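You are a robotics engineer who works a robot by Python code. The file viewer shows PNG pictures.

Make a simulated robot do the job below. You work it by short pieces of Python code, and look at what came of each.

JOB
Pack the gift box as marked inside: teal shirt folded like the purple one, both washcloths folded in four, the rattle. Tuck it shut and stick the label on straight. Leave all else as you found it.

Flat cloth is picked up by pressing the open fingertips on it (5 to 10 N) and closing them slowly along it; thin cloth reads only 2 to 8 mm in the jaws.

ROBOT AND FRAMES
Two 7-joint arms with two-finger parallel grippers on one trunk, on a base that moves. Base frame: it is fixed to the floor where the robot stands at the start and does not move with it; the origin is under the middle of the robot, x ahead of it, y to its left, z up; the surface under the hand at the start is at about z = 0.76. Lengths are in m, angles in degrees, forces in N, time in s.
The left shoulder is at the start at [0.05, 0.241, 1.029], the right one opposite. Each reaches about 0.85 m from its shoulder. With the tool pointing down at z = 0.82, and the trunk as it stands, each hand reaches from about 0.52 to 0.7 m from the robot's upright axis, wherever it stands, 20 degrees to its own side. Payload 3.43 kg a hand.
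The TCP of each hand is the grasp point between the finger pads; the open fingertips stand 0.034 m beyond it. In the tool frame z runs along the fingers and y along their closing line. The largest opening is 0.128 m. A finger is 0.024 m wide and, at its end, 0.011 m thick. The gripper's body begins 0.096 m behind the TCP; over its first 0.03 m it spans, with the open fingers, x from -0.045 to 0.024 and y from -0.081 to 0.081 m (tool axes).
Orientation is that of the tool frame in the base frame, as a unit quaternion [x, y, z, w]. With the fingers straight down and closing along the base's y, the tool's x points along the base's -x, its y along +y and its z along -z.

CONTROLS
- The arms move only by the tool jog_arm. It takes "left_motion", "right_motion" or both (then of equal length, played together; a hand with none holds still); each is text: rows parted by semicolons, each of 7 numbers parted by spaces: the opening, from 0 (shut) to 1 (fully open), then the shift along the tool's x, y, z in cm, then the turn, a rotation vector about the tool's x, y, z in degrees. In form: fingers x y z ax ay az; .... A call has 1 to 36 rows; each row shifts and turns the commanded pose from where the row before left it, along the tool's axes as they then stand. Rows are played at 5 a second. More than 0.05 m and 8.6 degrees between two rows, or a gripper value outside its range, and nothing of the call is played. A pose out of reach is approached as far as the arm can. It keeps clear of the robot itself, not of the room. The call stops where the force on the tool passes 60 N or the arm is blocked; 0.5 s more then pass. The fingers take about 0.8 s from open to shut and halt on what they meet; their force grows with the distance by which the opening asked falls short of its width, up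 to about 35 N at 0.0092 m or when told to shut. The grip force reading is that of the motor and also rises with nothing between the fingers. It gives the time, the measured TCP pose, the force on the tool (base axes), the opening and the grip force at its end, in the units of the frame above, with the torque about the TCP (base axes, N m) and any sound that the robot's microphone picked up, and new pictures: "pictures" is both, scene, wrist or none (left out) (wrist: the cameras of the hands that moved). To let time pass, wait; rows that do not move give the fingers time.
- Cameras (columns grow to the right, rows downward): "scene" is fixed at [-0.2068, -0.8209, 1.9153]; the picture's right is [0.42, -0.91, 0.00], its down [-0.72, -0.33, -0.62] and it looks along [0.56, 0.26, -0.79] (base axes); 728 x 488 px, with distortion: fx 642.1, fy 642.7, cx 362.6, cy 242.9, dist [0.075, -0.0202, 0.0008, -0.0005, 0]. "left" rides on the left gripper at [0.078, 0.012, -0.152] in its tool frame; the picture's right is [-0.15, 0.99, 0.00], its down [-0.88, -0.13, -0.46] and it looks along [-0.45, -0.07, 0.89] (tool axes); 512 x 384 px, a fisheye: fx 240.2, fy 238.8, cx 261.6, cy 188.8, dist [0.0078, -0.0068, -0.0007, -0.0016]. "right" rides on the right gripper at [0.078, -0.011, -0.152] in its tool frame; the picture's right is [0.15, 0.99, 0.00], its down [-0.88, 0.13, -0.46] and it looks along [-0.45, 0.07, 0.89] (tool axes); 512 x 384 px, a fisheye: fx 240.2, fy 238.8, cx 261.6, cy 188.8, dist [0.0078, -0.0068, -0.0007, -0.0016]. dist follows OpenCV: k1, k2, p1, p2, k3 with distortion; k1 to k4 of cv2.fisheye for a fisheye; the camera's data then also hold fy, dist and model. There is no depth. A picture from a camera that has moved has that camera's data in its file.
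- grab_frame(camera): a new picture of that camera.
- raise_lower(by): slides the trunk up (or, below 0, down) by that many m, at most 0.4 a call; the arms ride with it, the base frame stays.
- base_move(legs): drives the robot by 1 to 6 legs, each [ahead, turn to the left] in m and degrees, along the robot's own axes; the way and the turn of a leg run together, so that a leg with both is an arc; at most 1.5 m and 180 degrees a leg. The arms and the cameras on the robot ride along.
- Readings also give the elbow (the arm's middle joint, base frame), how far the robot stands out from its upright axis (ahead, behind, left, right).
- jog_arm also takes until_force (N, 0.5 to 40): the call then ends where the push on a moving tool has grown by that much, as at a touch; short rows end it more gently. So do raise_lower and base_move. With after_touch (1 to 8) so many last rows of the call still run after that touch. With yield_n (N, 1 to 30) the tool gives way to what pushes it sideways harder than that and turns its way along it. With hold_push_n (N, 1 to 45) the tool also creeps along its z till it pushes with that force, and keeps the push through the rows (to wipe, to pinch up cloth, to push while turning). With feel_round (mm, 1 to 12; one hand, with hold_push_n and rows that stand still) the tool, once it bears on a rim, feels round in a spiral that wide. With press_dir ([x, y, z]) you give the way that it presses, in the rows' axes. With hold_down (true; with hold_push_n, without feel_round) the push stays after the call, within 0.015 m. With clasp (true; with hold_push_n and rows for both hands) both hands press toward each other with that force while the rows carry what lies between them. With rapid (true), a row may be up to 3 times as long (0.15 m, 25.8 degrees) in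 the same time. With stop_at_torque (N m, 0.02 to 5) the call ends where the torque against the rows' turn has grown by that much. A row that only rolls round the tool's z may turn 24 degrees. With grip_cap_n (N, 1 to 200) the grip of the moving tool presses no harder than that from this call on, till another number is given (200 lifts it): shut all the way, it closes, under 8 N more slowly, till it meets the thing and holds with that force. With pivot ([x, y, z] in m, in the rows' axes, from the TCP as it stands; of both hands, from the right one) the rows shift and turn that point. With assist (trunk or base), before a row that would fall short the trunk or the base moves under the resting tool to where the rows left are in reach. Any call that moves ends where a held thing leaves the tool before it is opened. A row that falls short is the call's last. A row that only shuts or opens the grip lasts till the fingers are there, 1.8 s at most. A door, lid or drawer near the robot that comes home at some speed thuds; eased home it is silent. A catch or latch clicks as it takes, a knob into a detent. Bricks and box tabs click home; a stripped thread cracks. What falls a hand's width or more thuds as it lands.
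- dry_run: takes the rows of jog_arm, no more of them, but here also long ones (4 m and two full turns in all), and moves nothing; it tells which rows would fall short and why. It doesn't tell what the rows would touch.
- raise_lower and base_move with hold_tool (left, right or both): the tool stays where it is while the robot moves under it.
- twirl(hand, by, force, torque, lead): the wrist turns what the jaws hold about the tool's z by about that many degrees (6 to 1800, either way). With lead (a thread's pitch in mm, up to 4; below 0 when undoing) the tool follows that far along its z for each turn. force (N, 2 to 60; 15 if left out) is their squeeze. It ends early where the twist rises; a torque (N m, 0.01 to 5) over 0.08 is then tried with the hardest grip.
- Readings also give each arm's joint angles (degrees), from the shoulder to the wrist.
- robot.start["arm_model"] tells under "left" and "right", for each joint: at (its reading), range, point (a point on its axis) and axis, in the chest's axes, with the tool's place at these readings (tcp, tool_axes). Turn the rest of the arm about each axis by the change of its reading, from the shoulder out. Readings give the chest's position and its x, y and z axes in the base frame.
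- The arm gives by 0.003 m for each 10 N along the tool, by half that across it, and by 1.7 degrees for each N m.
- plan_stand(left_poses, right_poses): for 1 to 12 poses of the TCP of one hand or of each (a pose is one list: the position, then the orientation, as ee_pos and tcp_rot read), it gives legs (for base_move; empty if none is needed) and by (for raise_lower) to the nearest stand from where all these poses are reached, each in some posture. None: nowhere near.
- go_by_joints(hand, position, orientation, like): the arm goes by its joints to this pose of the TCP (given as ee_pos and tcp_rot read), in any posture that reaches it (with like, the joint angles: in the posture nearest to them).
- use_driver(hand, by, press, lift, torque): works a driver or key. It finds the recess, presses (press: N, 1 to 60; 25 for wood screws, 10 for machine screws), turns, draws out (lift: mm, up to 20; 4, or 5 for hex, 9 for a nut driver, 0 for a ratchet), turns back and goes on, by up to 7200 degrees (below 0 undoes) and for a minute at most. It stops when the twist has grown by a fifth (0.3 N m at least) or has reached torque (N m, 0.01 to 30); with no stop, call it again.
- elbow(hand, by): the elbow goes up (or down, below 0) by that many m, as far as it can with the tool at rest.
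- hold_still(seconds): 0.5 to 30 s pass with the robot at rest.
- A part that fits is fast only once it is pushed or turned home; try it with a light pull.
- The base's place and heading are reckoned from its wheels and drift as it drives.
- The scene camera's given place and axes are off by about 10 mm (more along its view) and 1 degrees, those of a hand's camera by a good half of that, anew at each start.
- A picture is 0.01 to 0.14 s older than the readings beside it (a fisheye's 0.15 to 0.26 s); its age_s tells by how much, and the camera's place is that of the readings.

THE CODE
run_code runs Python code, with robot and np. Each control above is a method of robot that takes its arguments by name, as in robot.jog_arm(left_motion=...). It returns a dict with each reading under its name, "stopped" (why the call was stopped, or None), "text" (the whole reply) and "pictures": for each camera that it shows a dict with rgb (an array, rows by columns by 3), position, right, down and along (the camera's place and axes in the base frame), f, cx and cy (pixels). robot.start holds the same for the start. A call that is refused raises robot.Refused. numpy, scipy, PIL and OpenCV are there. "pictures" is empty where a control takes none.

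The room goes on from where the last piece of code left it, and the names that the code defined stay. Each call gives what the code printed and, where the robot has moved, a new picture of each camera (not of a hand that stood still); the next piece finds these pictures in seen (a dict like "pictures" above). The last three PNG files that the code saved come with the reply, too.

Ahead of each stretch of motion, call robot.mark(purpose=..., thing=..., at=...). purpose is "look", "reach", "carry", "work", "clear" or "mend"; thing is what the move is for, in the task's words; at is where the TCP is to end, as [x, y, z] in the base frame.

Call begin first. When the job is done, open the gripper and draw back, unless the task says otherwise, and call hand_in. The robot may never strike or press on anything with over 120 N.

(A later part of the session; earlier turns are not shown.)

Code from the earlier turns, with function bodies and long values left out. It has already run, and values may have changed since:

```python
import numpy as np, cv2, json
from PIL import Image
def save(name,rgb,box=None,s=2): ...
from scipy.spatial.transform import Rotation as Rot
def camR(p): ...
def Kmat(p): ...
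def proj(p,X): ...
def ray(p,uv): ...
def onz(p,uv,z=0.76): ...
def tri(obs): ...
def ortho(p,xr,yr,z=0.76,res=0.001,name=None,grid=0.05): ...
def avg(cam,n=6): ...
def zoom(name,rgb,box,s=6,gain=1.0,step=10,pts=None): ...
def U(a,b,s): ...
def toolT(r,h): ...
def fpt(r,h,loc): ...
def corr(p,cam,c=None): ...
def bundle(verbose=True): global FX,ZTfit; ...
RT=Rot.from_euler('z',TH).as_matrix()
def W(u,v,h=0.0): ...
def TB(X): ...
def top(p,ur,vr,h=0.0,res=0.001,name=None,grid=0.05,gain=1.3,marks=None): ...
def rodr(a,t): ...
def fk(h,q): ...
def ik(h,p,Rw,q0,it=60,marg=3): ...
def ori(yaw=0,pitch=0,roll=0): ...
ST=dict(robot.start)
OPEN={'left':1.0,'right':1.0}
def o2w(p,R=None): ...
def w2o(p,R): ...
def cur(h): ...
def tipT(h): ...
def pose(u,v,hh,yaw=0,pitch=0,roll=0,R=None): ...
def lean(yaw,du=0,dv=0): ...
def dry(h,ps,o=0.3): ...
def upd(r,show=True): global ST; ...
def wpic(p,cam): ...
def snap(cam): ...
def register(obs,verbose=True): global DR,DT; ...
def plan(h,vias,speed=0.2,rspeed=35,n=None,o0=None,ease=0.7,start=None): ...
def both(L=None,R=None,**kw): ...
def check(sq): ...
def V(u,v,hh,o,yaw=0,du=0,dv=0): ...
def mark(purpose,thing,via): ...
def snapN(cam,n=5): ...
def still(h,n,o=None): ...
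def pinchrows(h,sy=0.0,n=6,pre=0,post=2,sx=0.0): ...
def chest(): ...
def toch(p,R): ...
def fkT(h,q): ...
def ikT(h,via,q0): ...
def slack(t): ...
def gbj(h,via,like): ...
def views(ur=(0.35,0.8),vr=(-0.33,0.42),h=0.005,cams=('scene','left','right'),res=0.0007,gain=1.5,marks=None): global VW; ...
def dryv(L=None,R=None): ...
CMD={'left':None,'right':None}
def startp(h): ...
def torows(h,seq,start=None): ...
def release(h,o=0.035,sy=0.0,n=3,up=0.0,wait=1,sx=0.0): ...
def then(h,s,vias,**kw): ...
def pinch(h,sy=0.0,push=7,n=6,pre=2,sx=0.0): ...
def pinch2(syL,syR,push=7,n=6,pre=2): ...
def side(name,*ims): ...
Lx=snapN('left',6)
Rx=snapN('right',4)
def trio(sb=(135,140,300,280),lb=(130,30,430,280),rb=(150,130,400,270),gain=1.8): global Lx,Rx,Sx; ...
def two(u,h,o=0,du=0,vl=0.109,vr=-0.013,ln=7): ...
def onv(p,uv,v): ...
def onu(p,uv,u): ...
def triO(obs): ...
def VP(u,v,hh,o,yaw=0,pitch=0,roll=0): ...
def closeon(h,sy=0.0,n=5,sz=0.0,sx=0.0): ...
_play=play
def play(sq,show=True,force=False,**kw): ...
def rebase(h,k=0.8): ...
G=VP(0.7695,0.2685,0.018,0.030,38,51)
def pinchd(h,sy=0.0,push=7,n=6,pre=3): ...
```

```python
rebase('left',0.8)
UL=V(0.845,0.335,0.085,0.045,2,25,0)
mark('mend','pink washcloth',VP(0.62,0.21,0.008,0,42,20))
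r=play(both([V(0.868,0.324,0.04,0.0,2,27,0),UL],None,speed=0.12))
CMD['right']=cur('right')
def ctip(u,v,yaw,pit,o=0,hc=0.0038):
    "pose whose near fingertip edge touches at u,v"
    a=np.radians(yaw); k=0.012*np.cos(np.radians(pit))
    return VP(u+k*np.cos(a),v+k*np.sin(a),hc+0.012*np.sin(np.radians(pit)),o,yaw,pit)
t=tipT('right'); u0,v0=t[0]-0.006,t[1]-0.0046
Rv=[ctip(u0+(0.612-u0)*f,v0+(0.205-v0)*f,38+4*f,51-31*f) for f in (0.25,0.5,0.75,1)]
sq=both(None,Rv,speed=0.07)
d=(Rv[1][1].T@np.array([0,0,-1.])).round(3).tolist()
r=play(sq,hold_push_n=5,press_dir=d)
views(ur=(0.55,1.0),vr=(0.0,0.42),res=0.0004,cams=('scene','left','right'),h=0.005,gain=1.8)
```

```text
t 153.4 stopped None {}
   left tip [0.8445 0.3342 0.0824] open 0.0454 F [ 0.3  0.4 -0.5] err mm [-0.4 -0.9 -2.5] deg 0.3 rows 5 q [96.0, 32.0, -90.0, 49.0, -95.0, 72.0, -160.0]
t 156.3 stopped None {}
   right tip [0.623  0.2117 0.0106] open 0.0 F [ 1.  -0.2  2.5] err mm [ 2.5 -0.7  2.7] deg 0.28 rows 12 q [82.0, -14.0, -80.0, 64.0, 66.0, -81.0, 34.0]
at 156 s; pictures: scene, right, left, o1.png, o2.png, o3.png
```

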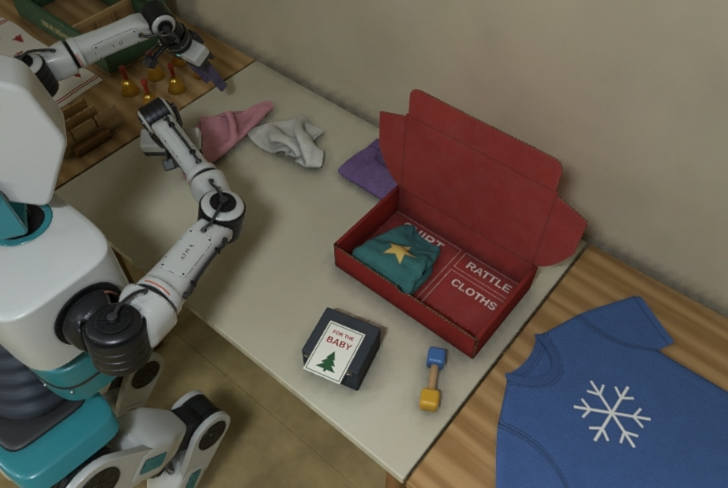

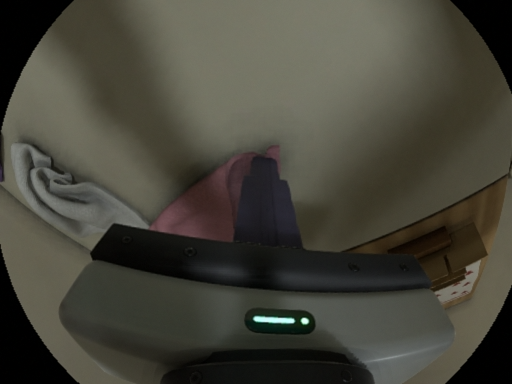

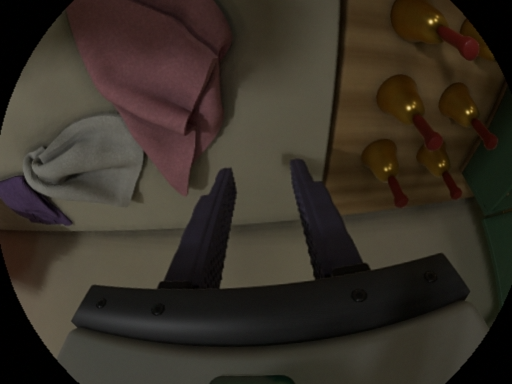

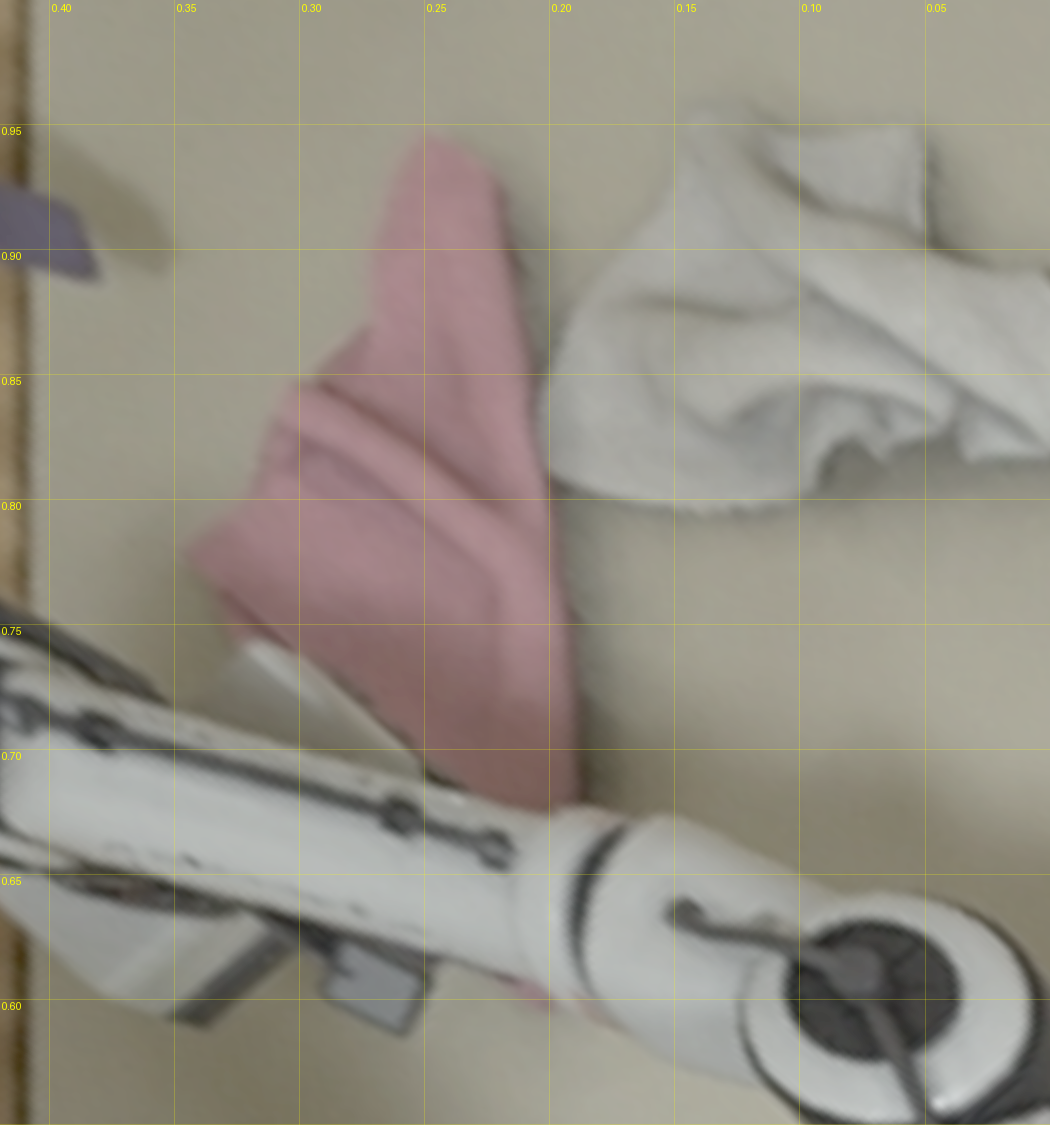

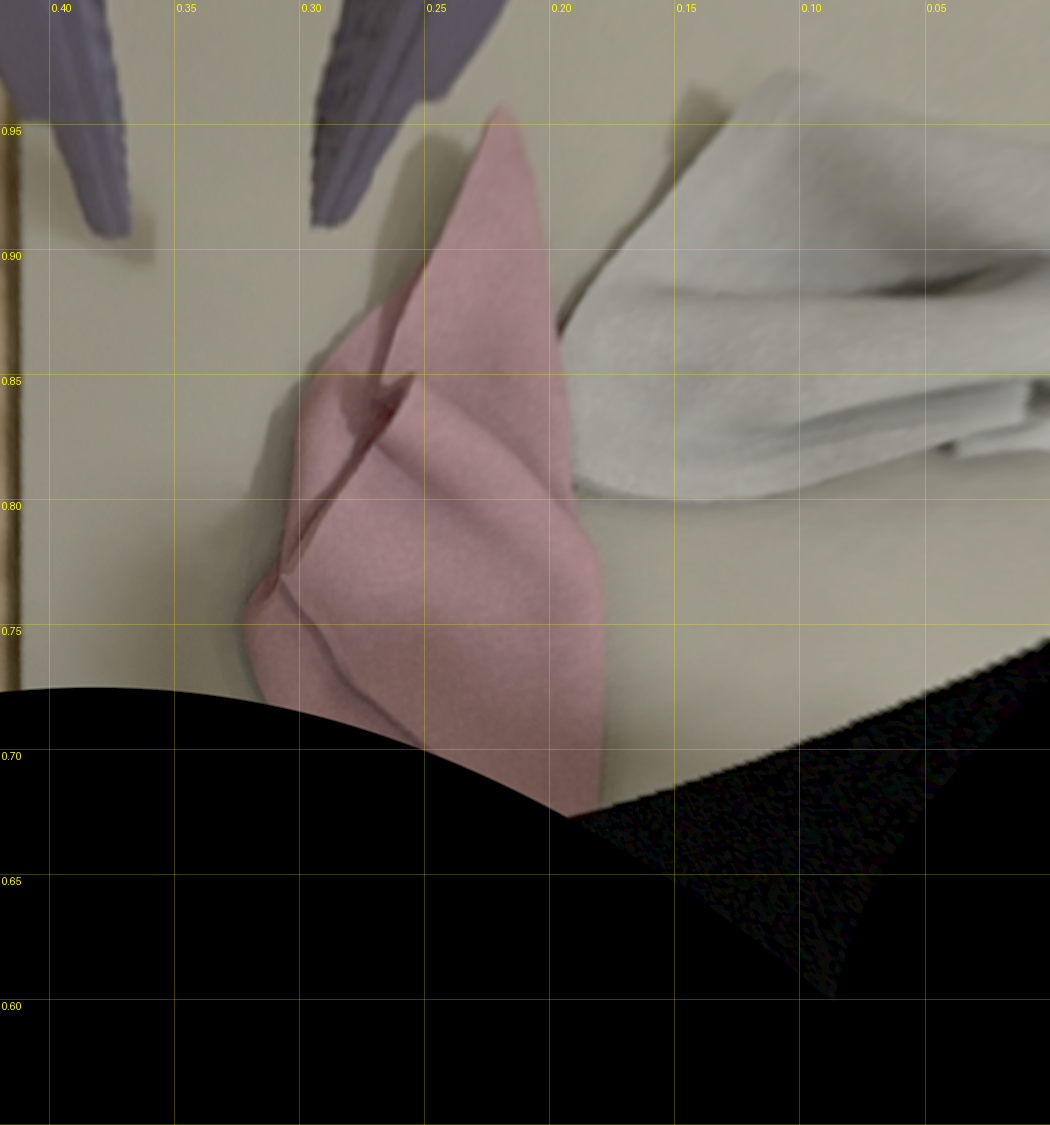

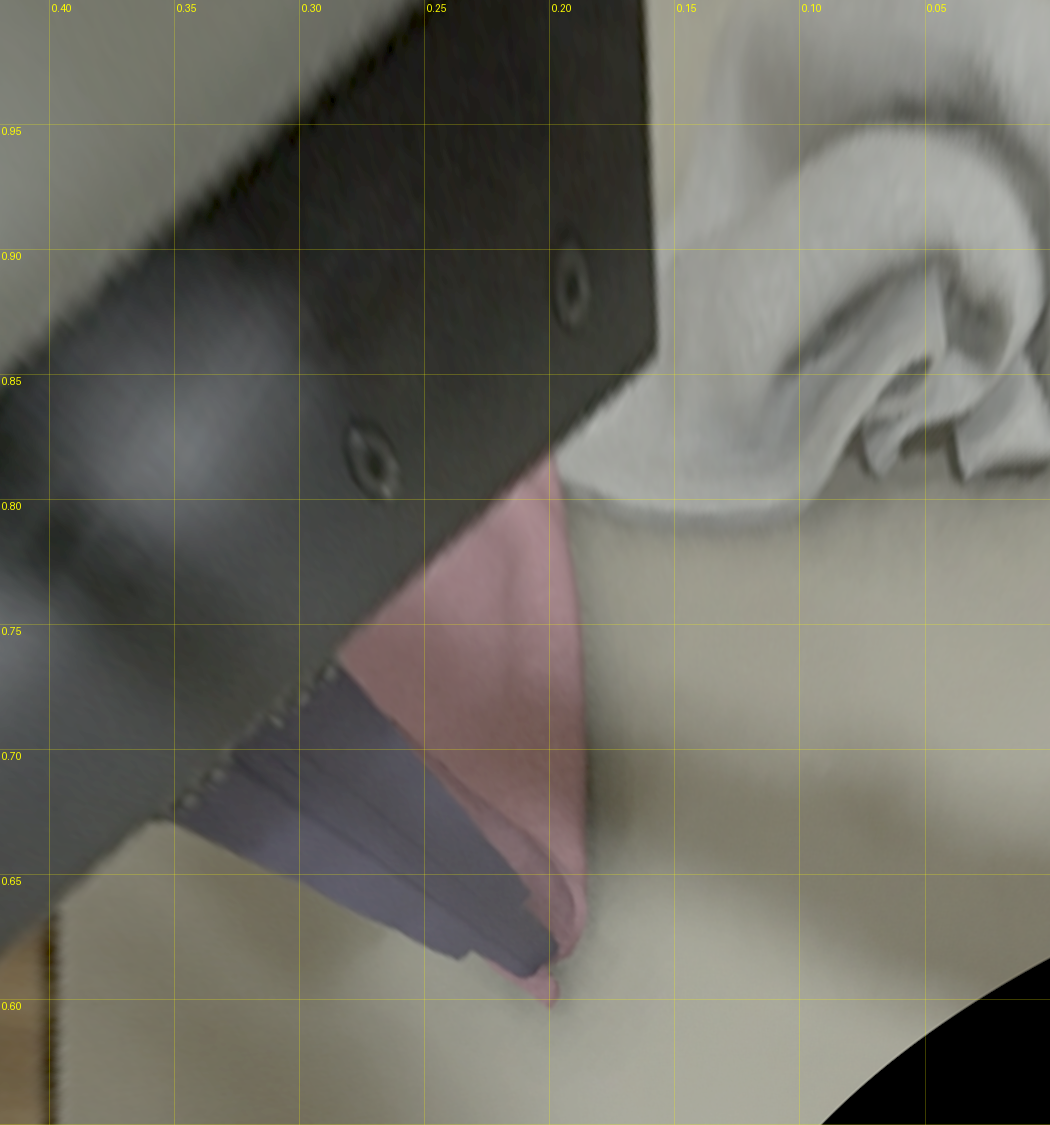

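```python
CMD['right']=cur('right')
Rv=[VP(0.622,0.21,0.035,0.01,40,19),VP(0.615,0.195,0.06,0.045,25,14)]
Lv=[V(0.79,0.335,0.11,0.05,25,16,0),V(0.775,0.335,0.10,0.05,35,14,0)]
r=play(both(Lv,Rv,speed=0.12))
views(ur=(0.56,0.86),vr=(0.12,0.40),res=0.00028,cams=('scene','left','right'),h=0.005,gain=1.8)
```

```text
t 159.3 stopped None {}
   left tip [0.7763 0.3344 0.0983] open 0.0502 F [-0.9 -0.5 -0.2] err mm [ 1.4 -0.8 -1.7] deg 0.34 rows 7 q [101.0, 36.0, -92.0, 57.0, -90.0, 86.0, -124.0]
   right tip [0.6147 0.1947 0.059 ] open 0.0448 F [ 0.1  0.1 -0.4] err mm [-0.  -0.3 -1. ] deg 0.53 rows 7 q [92.0, -18.0, -82.0, 57.0, 77.0, -89.0, 48.0]
at 159 s; pictures: scene, right, left, o1.png, o2.png, o3.png
```

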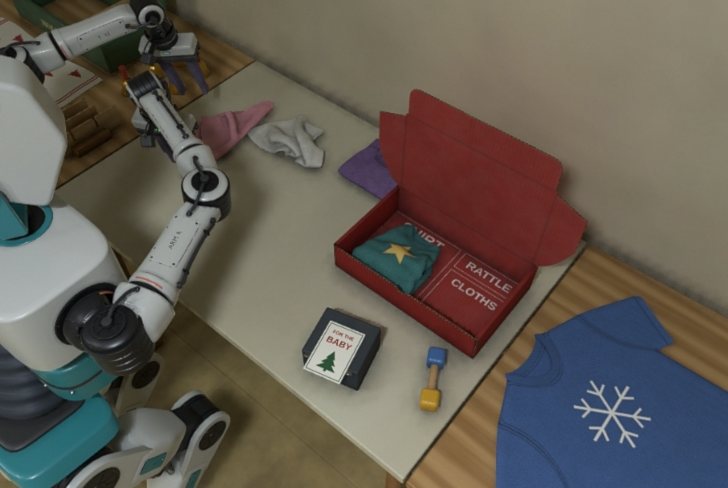

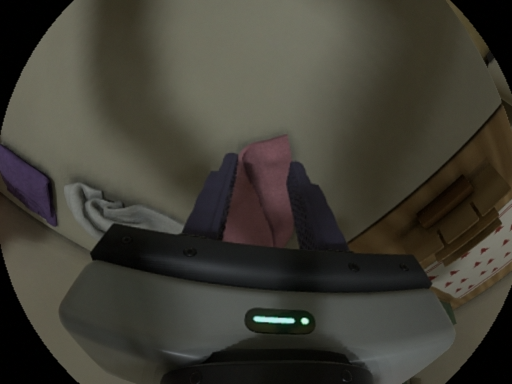

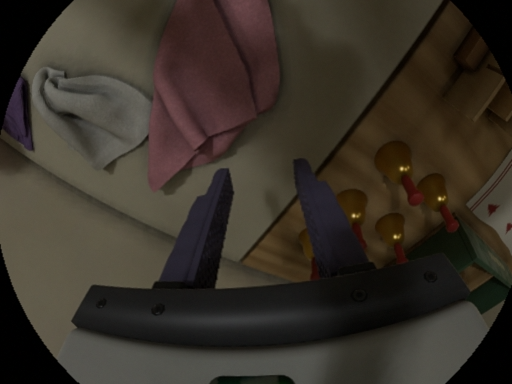

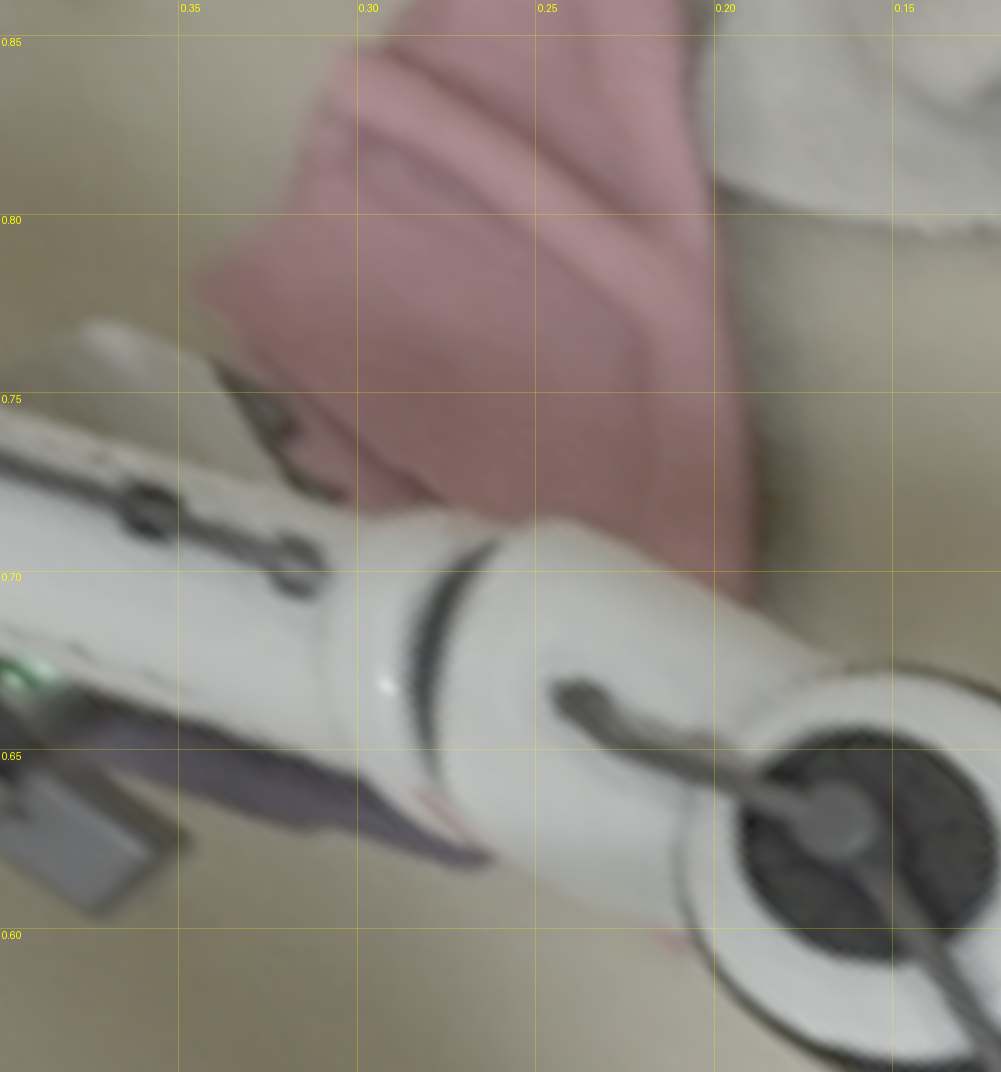

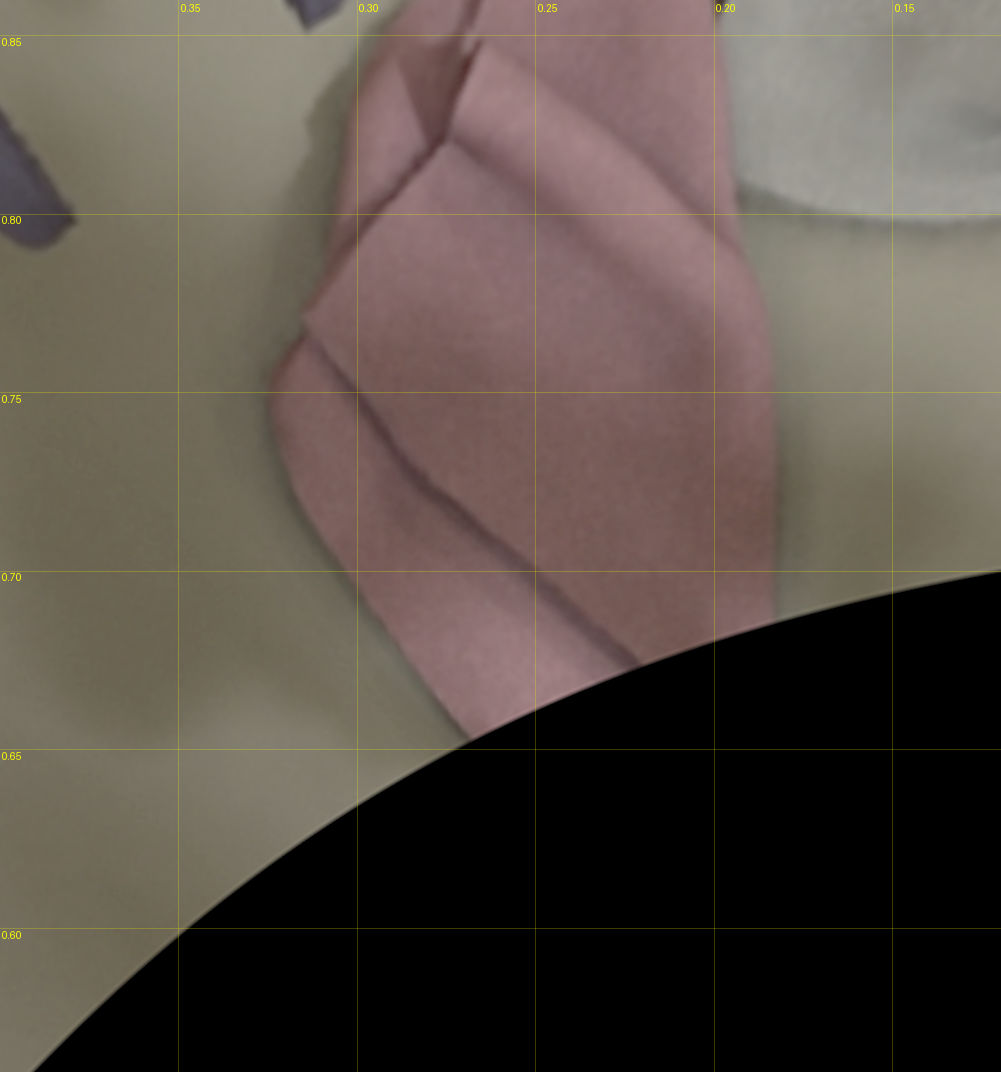

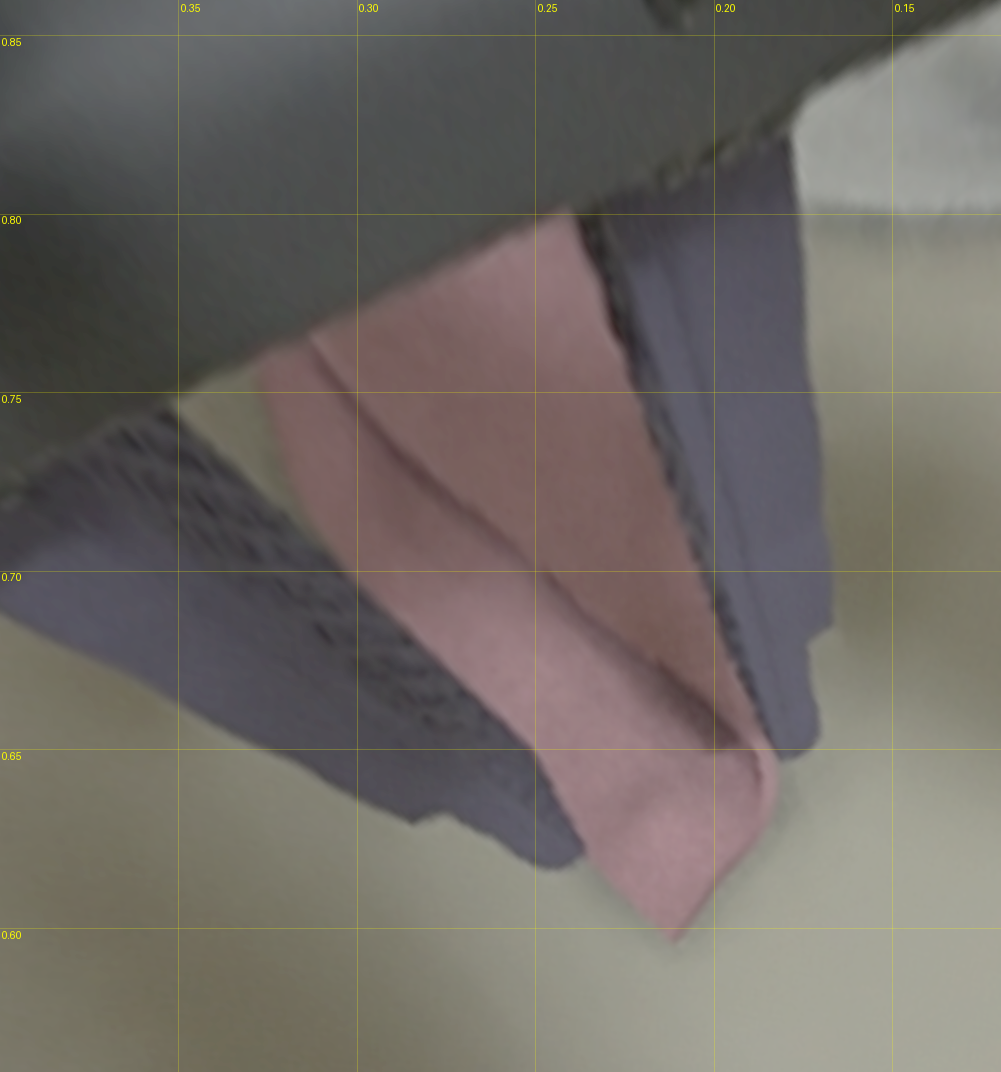

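```python
print(tipT('left'),tipT('right'))
```

```text
[0.77629594 0.33440134 0.09828551] [0.61472508 0.19472536 0.05895515]
at 159 s; pictures: none, as the robot has not moved
```

```python
views((0.5,1.0),(-0.08,0.42),0.005,res=0.0006,marks=[(0.596,0.211),(0.767,0.318)])
```

```text
at 159 s; pictures: o1.png, o2.png, o3.png
```

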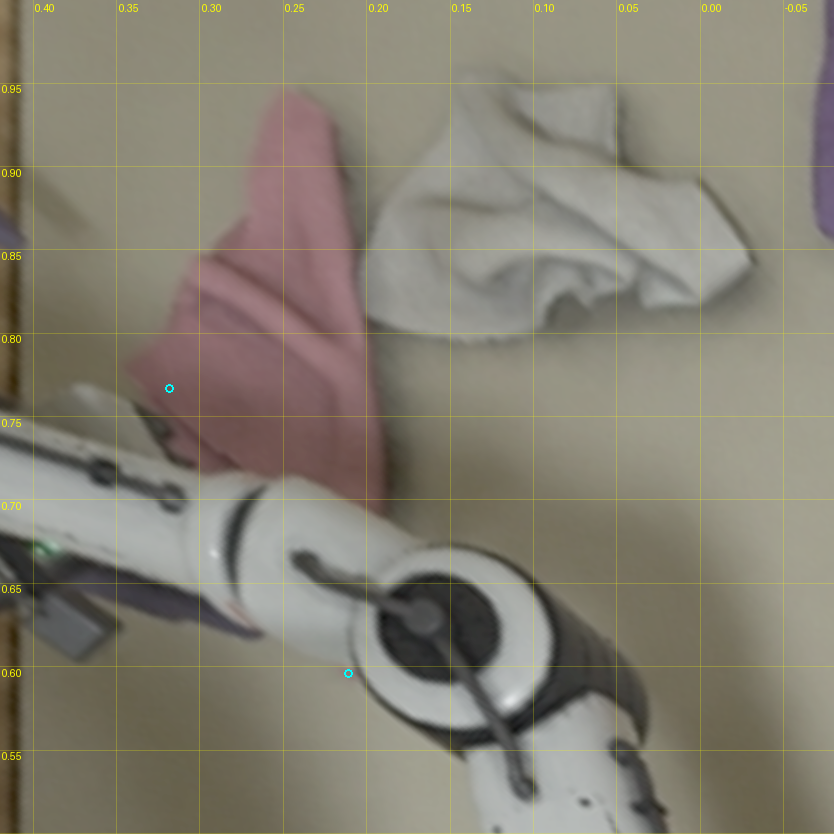

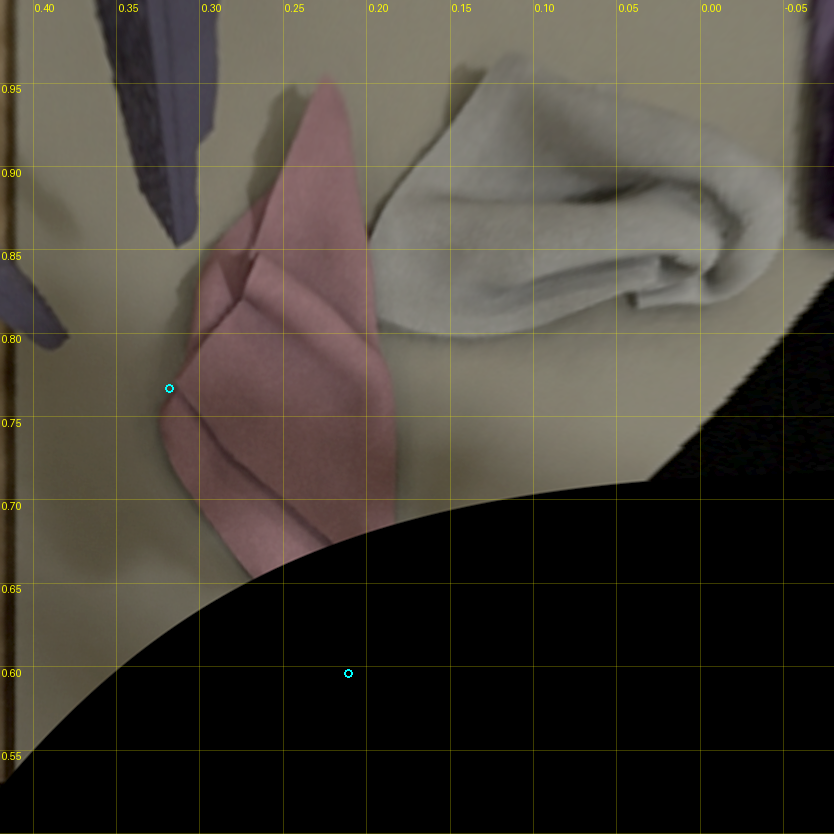

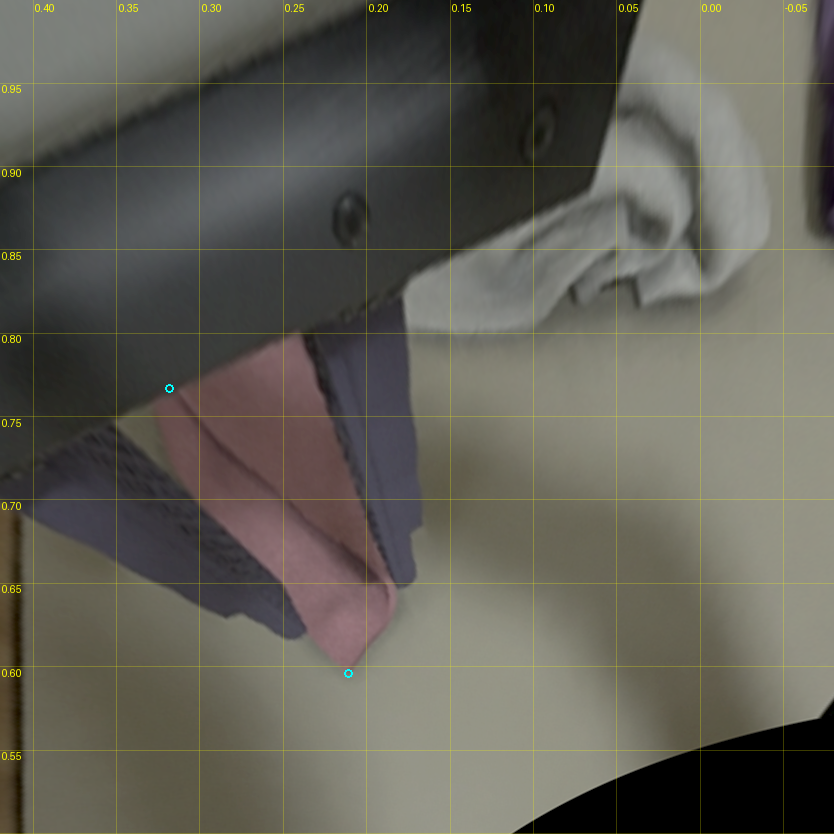

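```python
Image.fromarray(VW['scene']['rgb']).resize((1456,976),Image.LANCZOS).save('a1.png')
Image.fromarray(VW['left']['rgb']).resize((1024,768),Image.LANCZOS).save('a2.png')
Image.fromarray(VW['right']['rgb']).resize((1024,768),Image.LANCZOS).save('a3.png')
```

```text
at 159 s; pictures: a1.png, a2.png, a3.png
```

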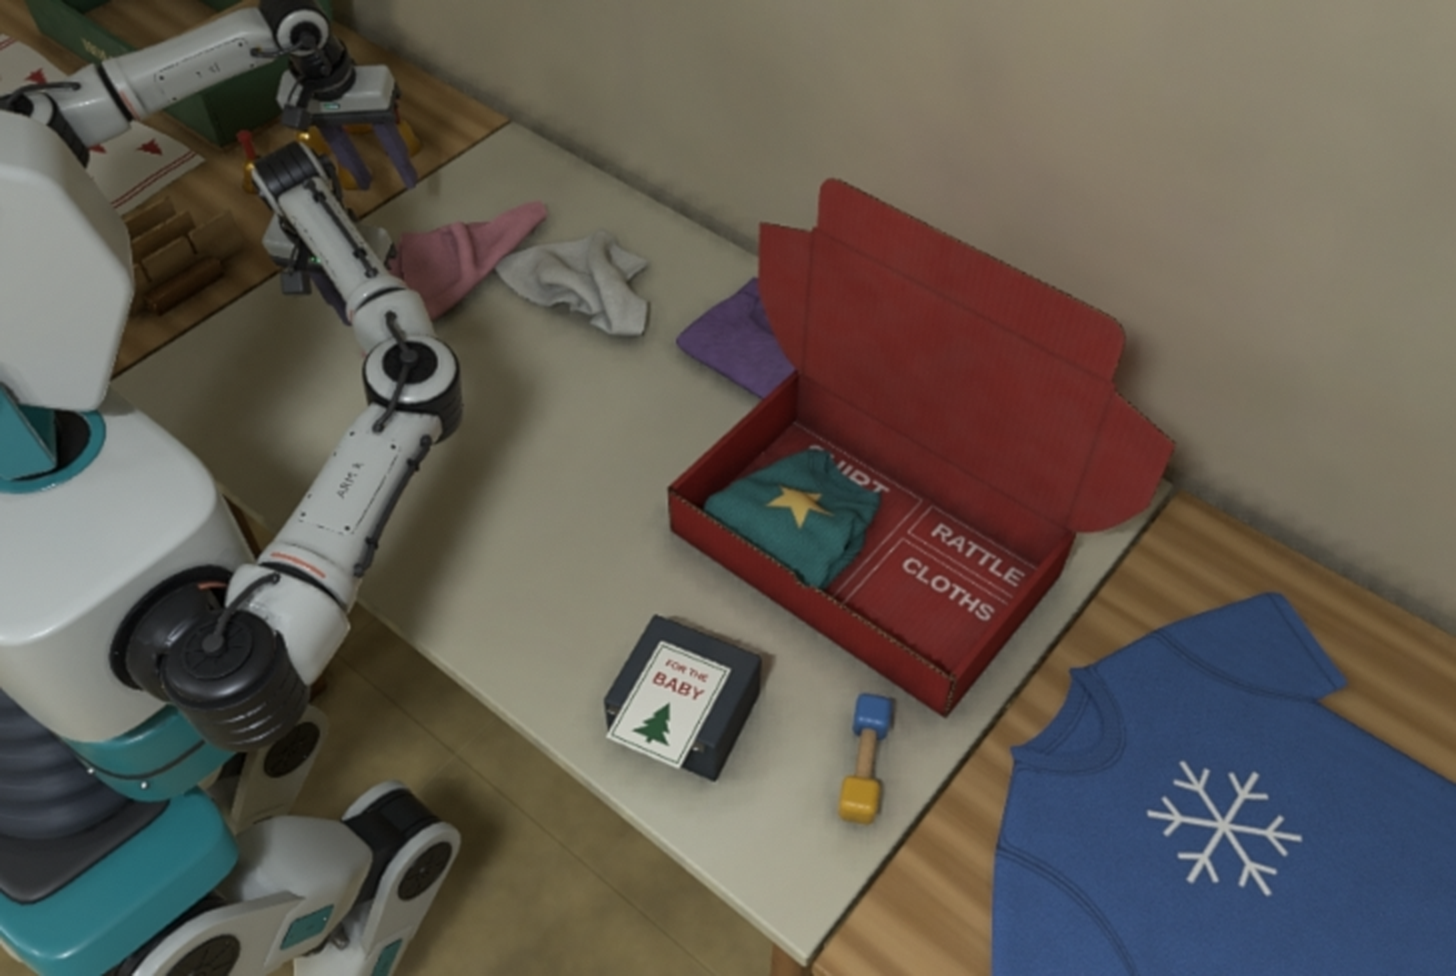

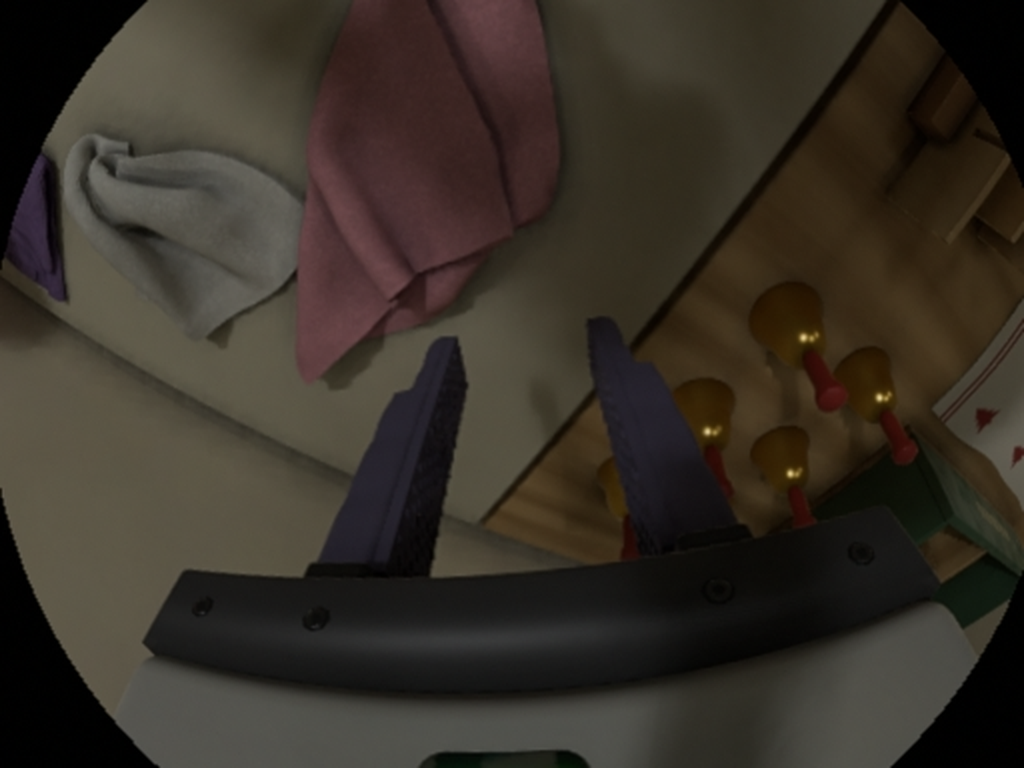

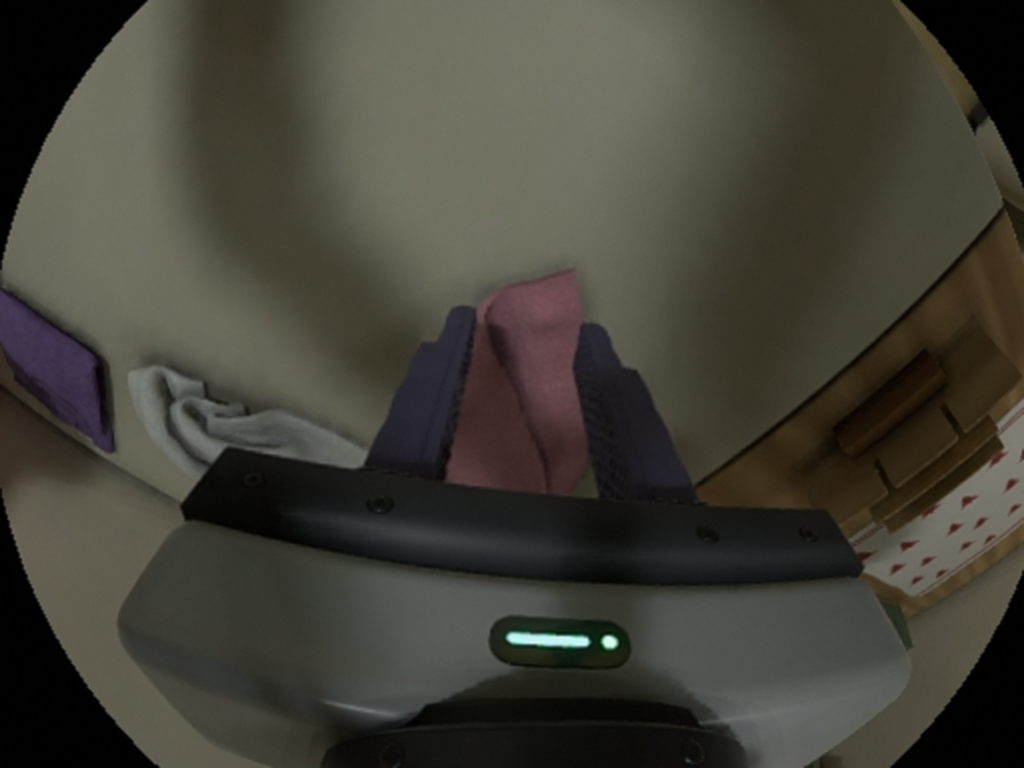

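```python
print({k:v for k,v in ST.items() if k not in('pictures','text','arm_model')})
for yaw,pit in((-45,0),(-30,15),(-20,20),(-45,10)):
    print(yaw,pit,dryv(None,[VP(0.628,0.222,0.004,0.04,yaw,pit)])[:300])
S=VW['scene']
for uv in((200,400),(228,425),(150,360),(195,480),(400,480)):
    for z in(0.0,0.1,0.2): print(uv,z,TB(onz(S,uv,z)).round(3),end=' | ')
    print()
zoom('a1.png',S['rgb'],(0,150,300,488),4,1.8,step=20)
print(FX.keys())
```

```text
{'stopped': None, 'time': 159.3, 'left_ee_pos': [0.8282, 0.1207, 0.8893], 'left_tcp_rot': [-0.172, 0.978, -0.049, 0.11], 'left_wrist_force': [-1.0, -0.3, -0.2], 'left_wrist_torque': [0.02, -0.02, -0.01], 'left_opening': 0.0502, 'left_grasp_force': 0.0, 'left_joint angles': [100.8, 36.4, -91.9, 57.3, -90.4, 85.6, -123.6], 'left_elbow': [0.5254, 0.2993, 1.0749], 'right_ee_pos': [0.6357, 0.0248, 0.85], 'right_tcp_rot': [-0.088, 0.989, 0.011, 0.118], 'right_wrist_force': [0.1, 0.1, -0.4], 'right_wrist_torque': [0.0, -0.01, -0.01], 'right_opening': 0.0448, 'right_grasp_force': 0.1, 'right_joint angles': [92.4, -17.9, -81.5, 56.7, 77.4, -88.6, 48.4], 'right_elbow': [0.411, -0.2276, 1.041], 'trunk travel left (down, up)': [-0.196, 0.205], 'robot x, y, heading': [0.1204, -0.0157, -15.3], 'stands out': [0.685, 0.28, 0.467, 0.305], 'chest position': [0.1186, -0.0164, 1.0246], 'chest axes': [[0.9639, -0.2664, 0.0], [0.2664, 0.9639, 0.0], [0.0, 0.0, 1.0]], "left joints allow a turn about the tool's z of": [40.0, -290.0], "right joints allow a turn about the tool's z of": [10.0, -220.0], 'left_mean force': [0.45, 1.02, 3.85], 'right_mean force': [-0.68, -0.43, 6.52]}
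-45 0 right hand would fall short: row 1 (row 1: the arm would meet the robot's body; short by 0.066 m and 71.0 degrees; no clear posture reaches the last pose from here; it does with the tool turned by [29.0, -8.0, 0.0] degrees about the base axes; with assist the robot looks for a place from which the r
-30 15 right hand would fall short: row 1 (row 1: the arm would meet the robot's body; short by 0.067 m and 55.0 degrees; no clear posture reaches the last pose from here; it does with the tool turned by [30.0, 0.0, 5.0] degrees about the base axes; with assist the robot looks for a place from which the ro
-20 20 right hand would fall short: row 1 (row 1: the arm would meet the robot's body; short by 0.067 m and 46.0 degrees; no clear posture reaches the last pose from here; it does with the tool turned by [29.0, 6.0, 7.0] degrees about the base axes; with assist the robot looks for a place from which the ro
-45 10 right hand would fall short: row 1 (row 1: the arm would meet the robot's body; short by 0.067 m and 70.0 degrees; no clear posture reaches the last pose from here; it does with the tool turned by [29.0, -8.0, 4.0] degrees about the base axes; with assist the robot looks for a place from which the r
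(200, 400) 0.0 [[ 0.369  0.109 -0.758]] | (200, 400) 0.1 [[ 0.351  0.059 -0.658]] | (200, 400) 0.2 [[ 0.332  0.009 -0.558]] | 
(228, 425) 0.0 [[ 0.369 -0.02  -0.758]] | (228, 425) 0.1 [[ 0.35  -0.064 -0.658]] | (228, 425) 0.2 [[ 0.332 -0.107 -0.558]] | 
(150, 360) 0.0 [[ 0.36   0.343 -0.758]] | (150, 360) 0.1 [[ 0.342  0.281 -0.658]] | (150, 360) 0.2 [[ 0.324  0.219 -0.558]] | 
(195, 480) 0.0 [[ 0.195 -0.069 -0.758]] | (195, 480) 0.1 [[ 0.186 -0.109 -0.658]] | (195, 480) 0.2 [[ 0.176 -0.15  -0.558]] | 
(400, 480) 0.0 [[ 0.574 -0.533 -0.758]] | (400, 480) 0.1 [[ 0.545 -0.55  -0.658]] | (400, 480) 0.2 [[ 0.515 -0.566 -0.558]] | 
dict_keys(['hemL', 'hemR', 'colL', 'colR', 'cufR1', 'cufR2', 'cufL1', 'pitL', 'tabR', 'tabL', 'boxFLb', 'boxFRb', 'boxFLt', 'boxBRt', 'markT', 'labFR', 'dispFR', 'dispFL'])
at 159 s; pictures: scene, a1.png
```

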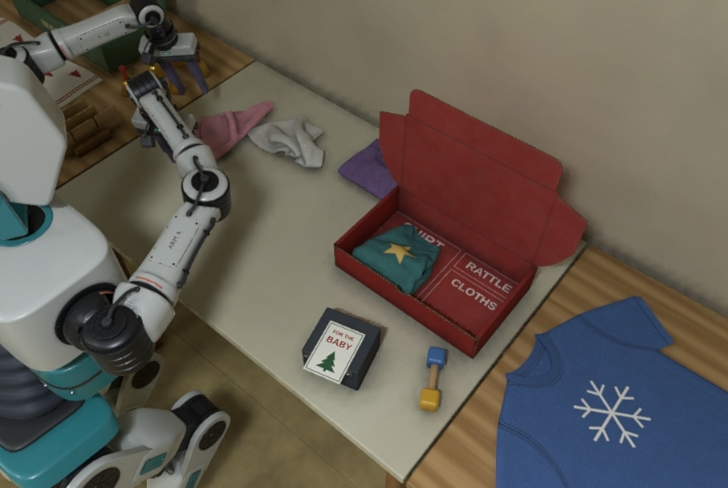

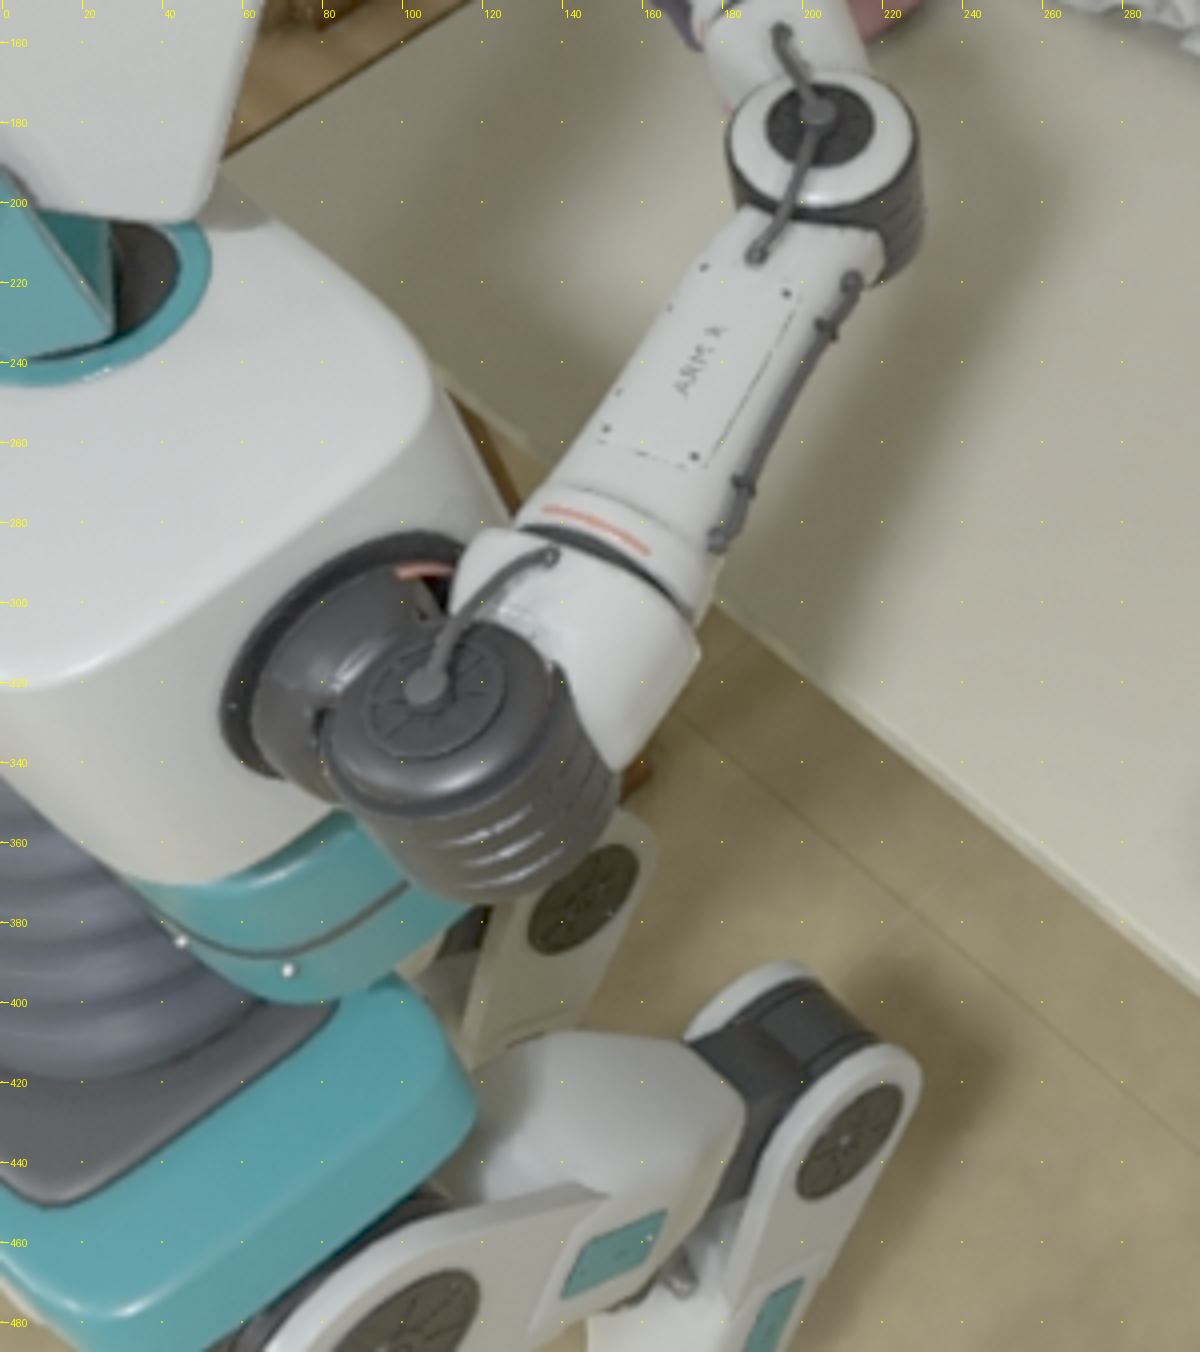

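```python
trio(sb=(180,90,290,170),lb=(140,0,300,200),rb=(210,120,320,260),gain=2.0)
```

```text
at 159 s; pictures: z1.png, z2.png, z3.png
```

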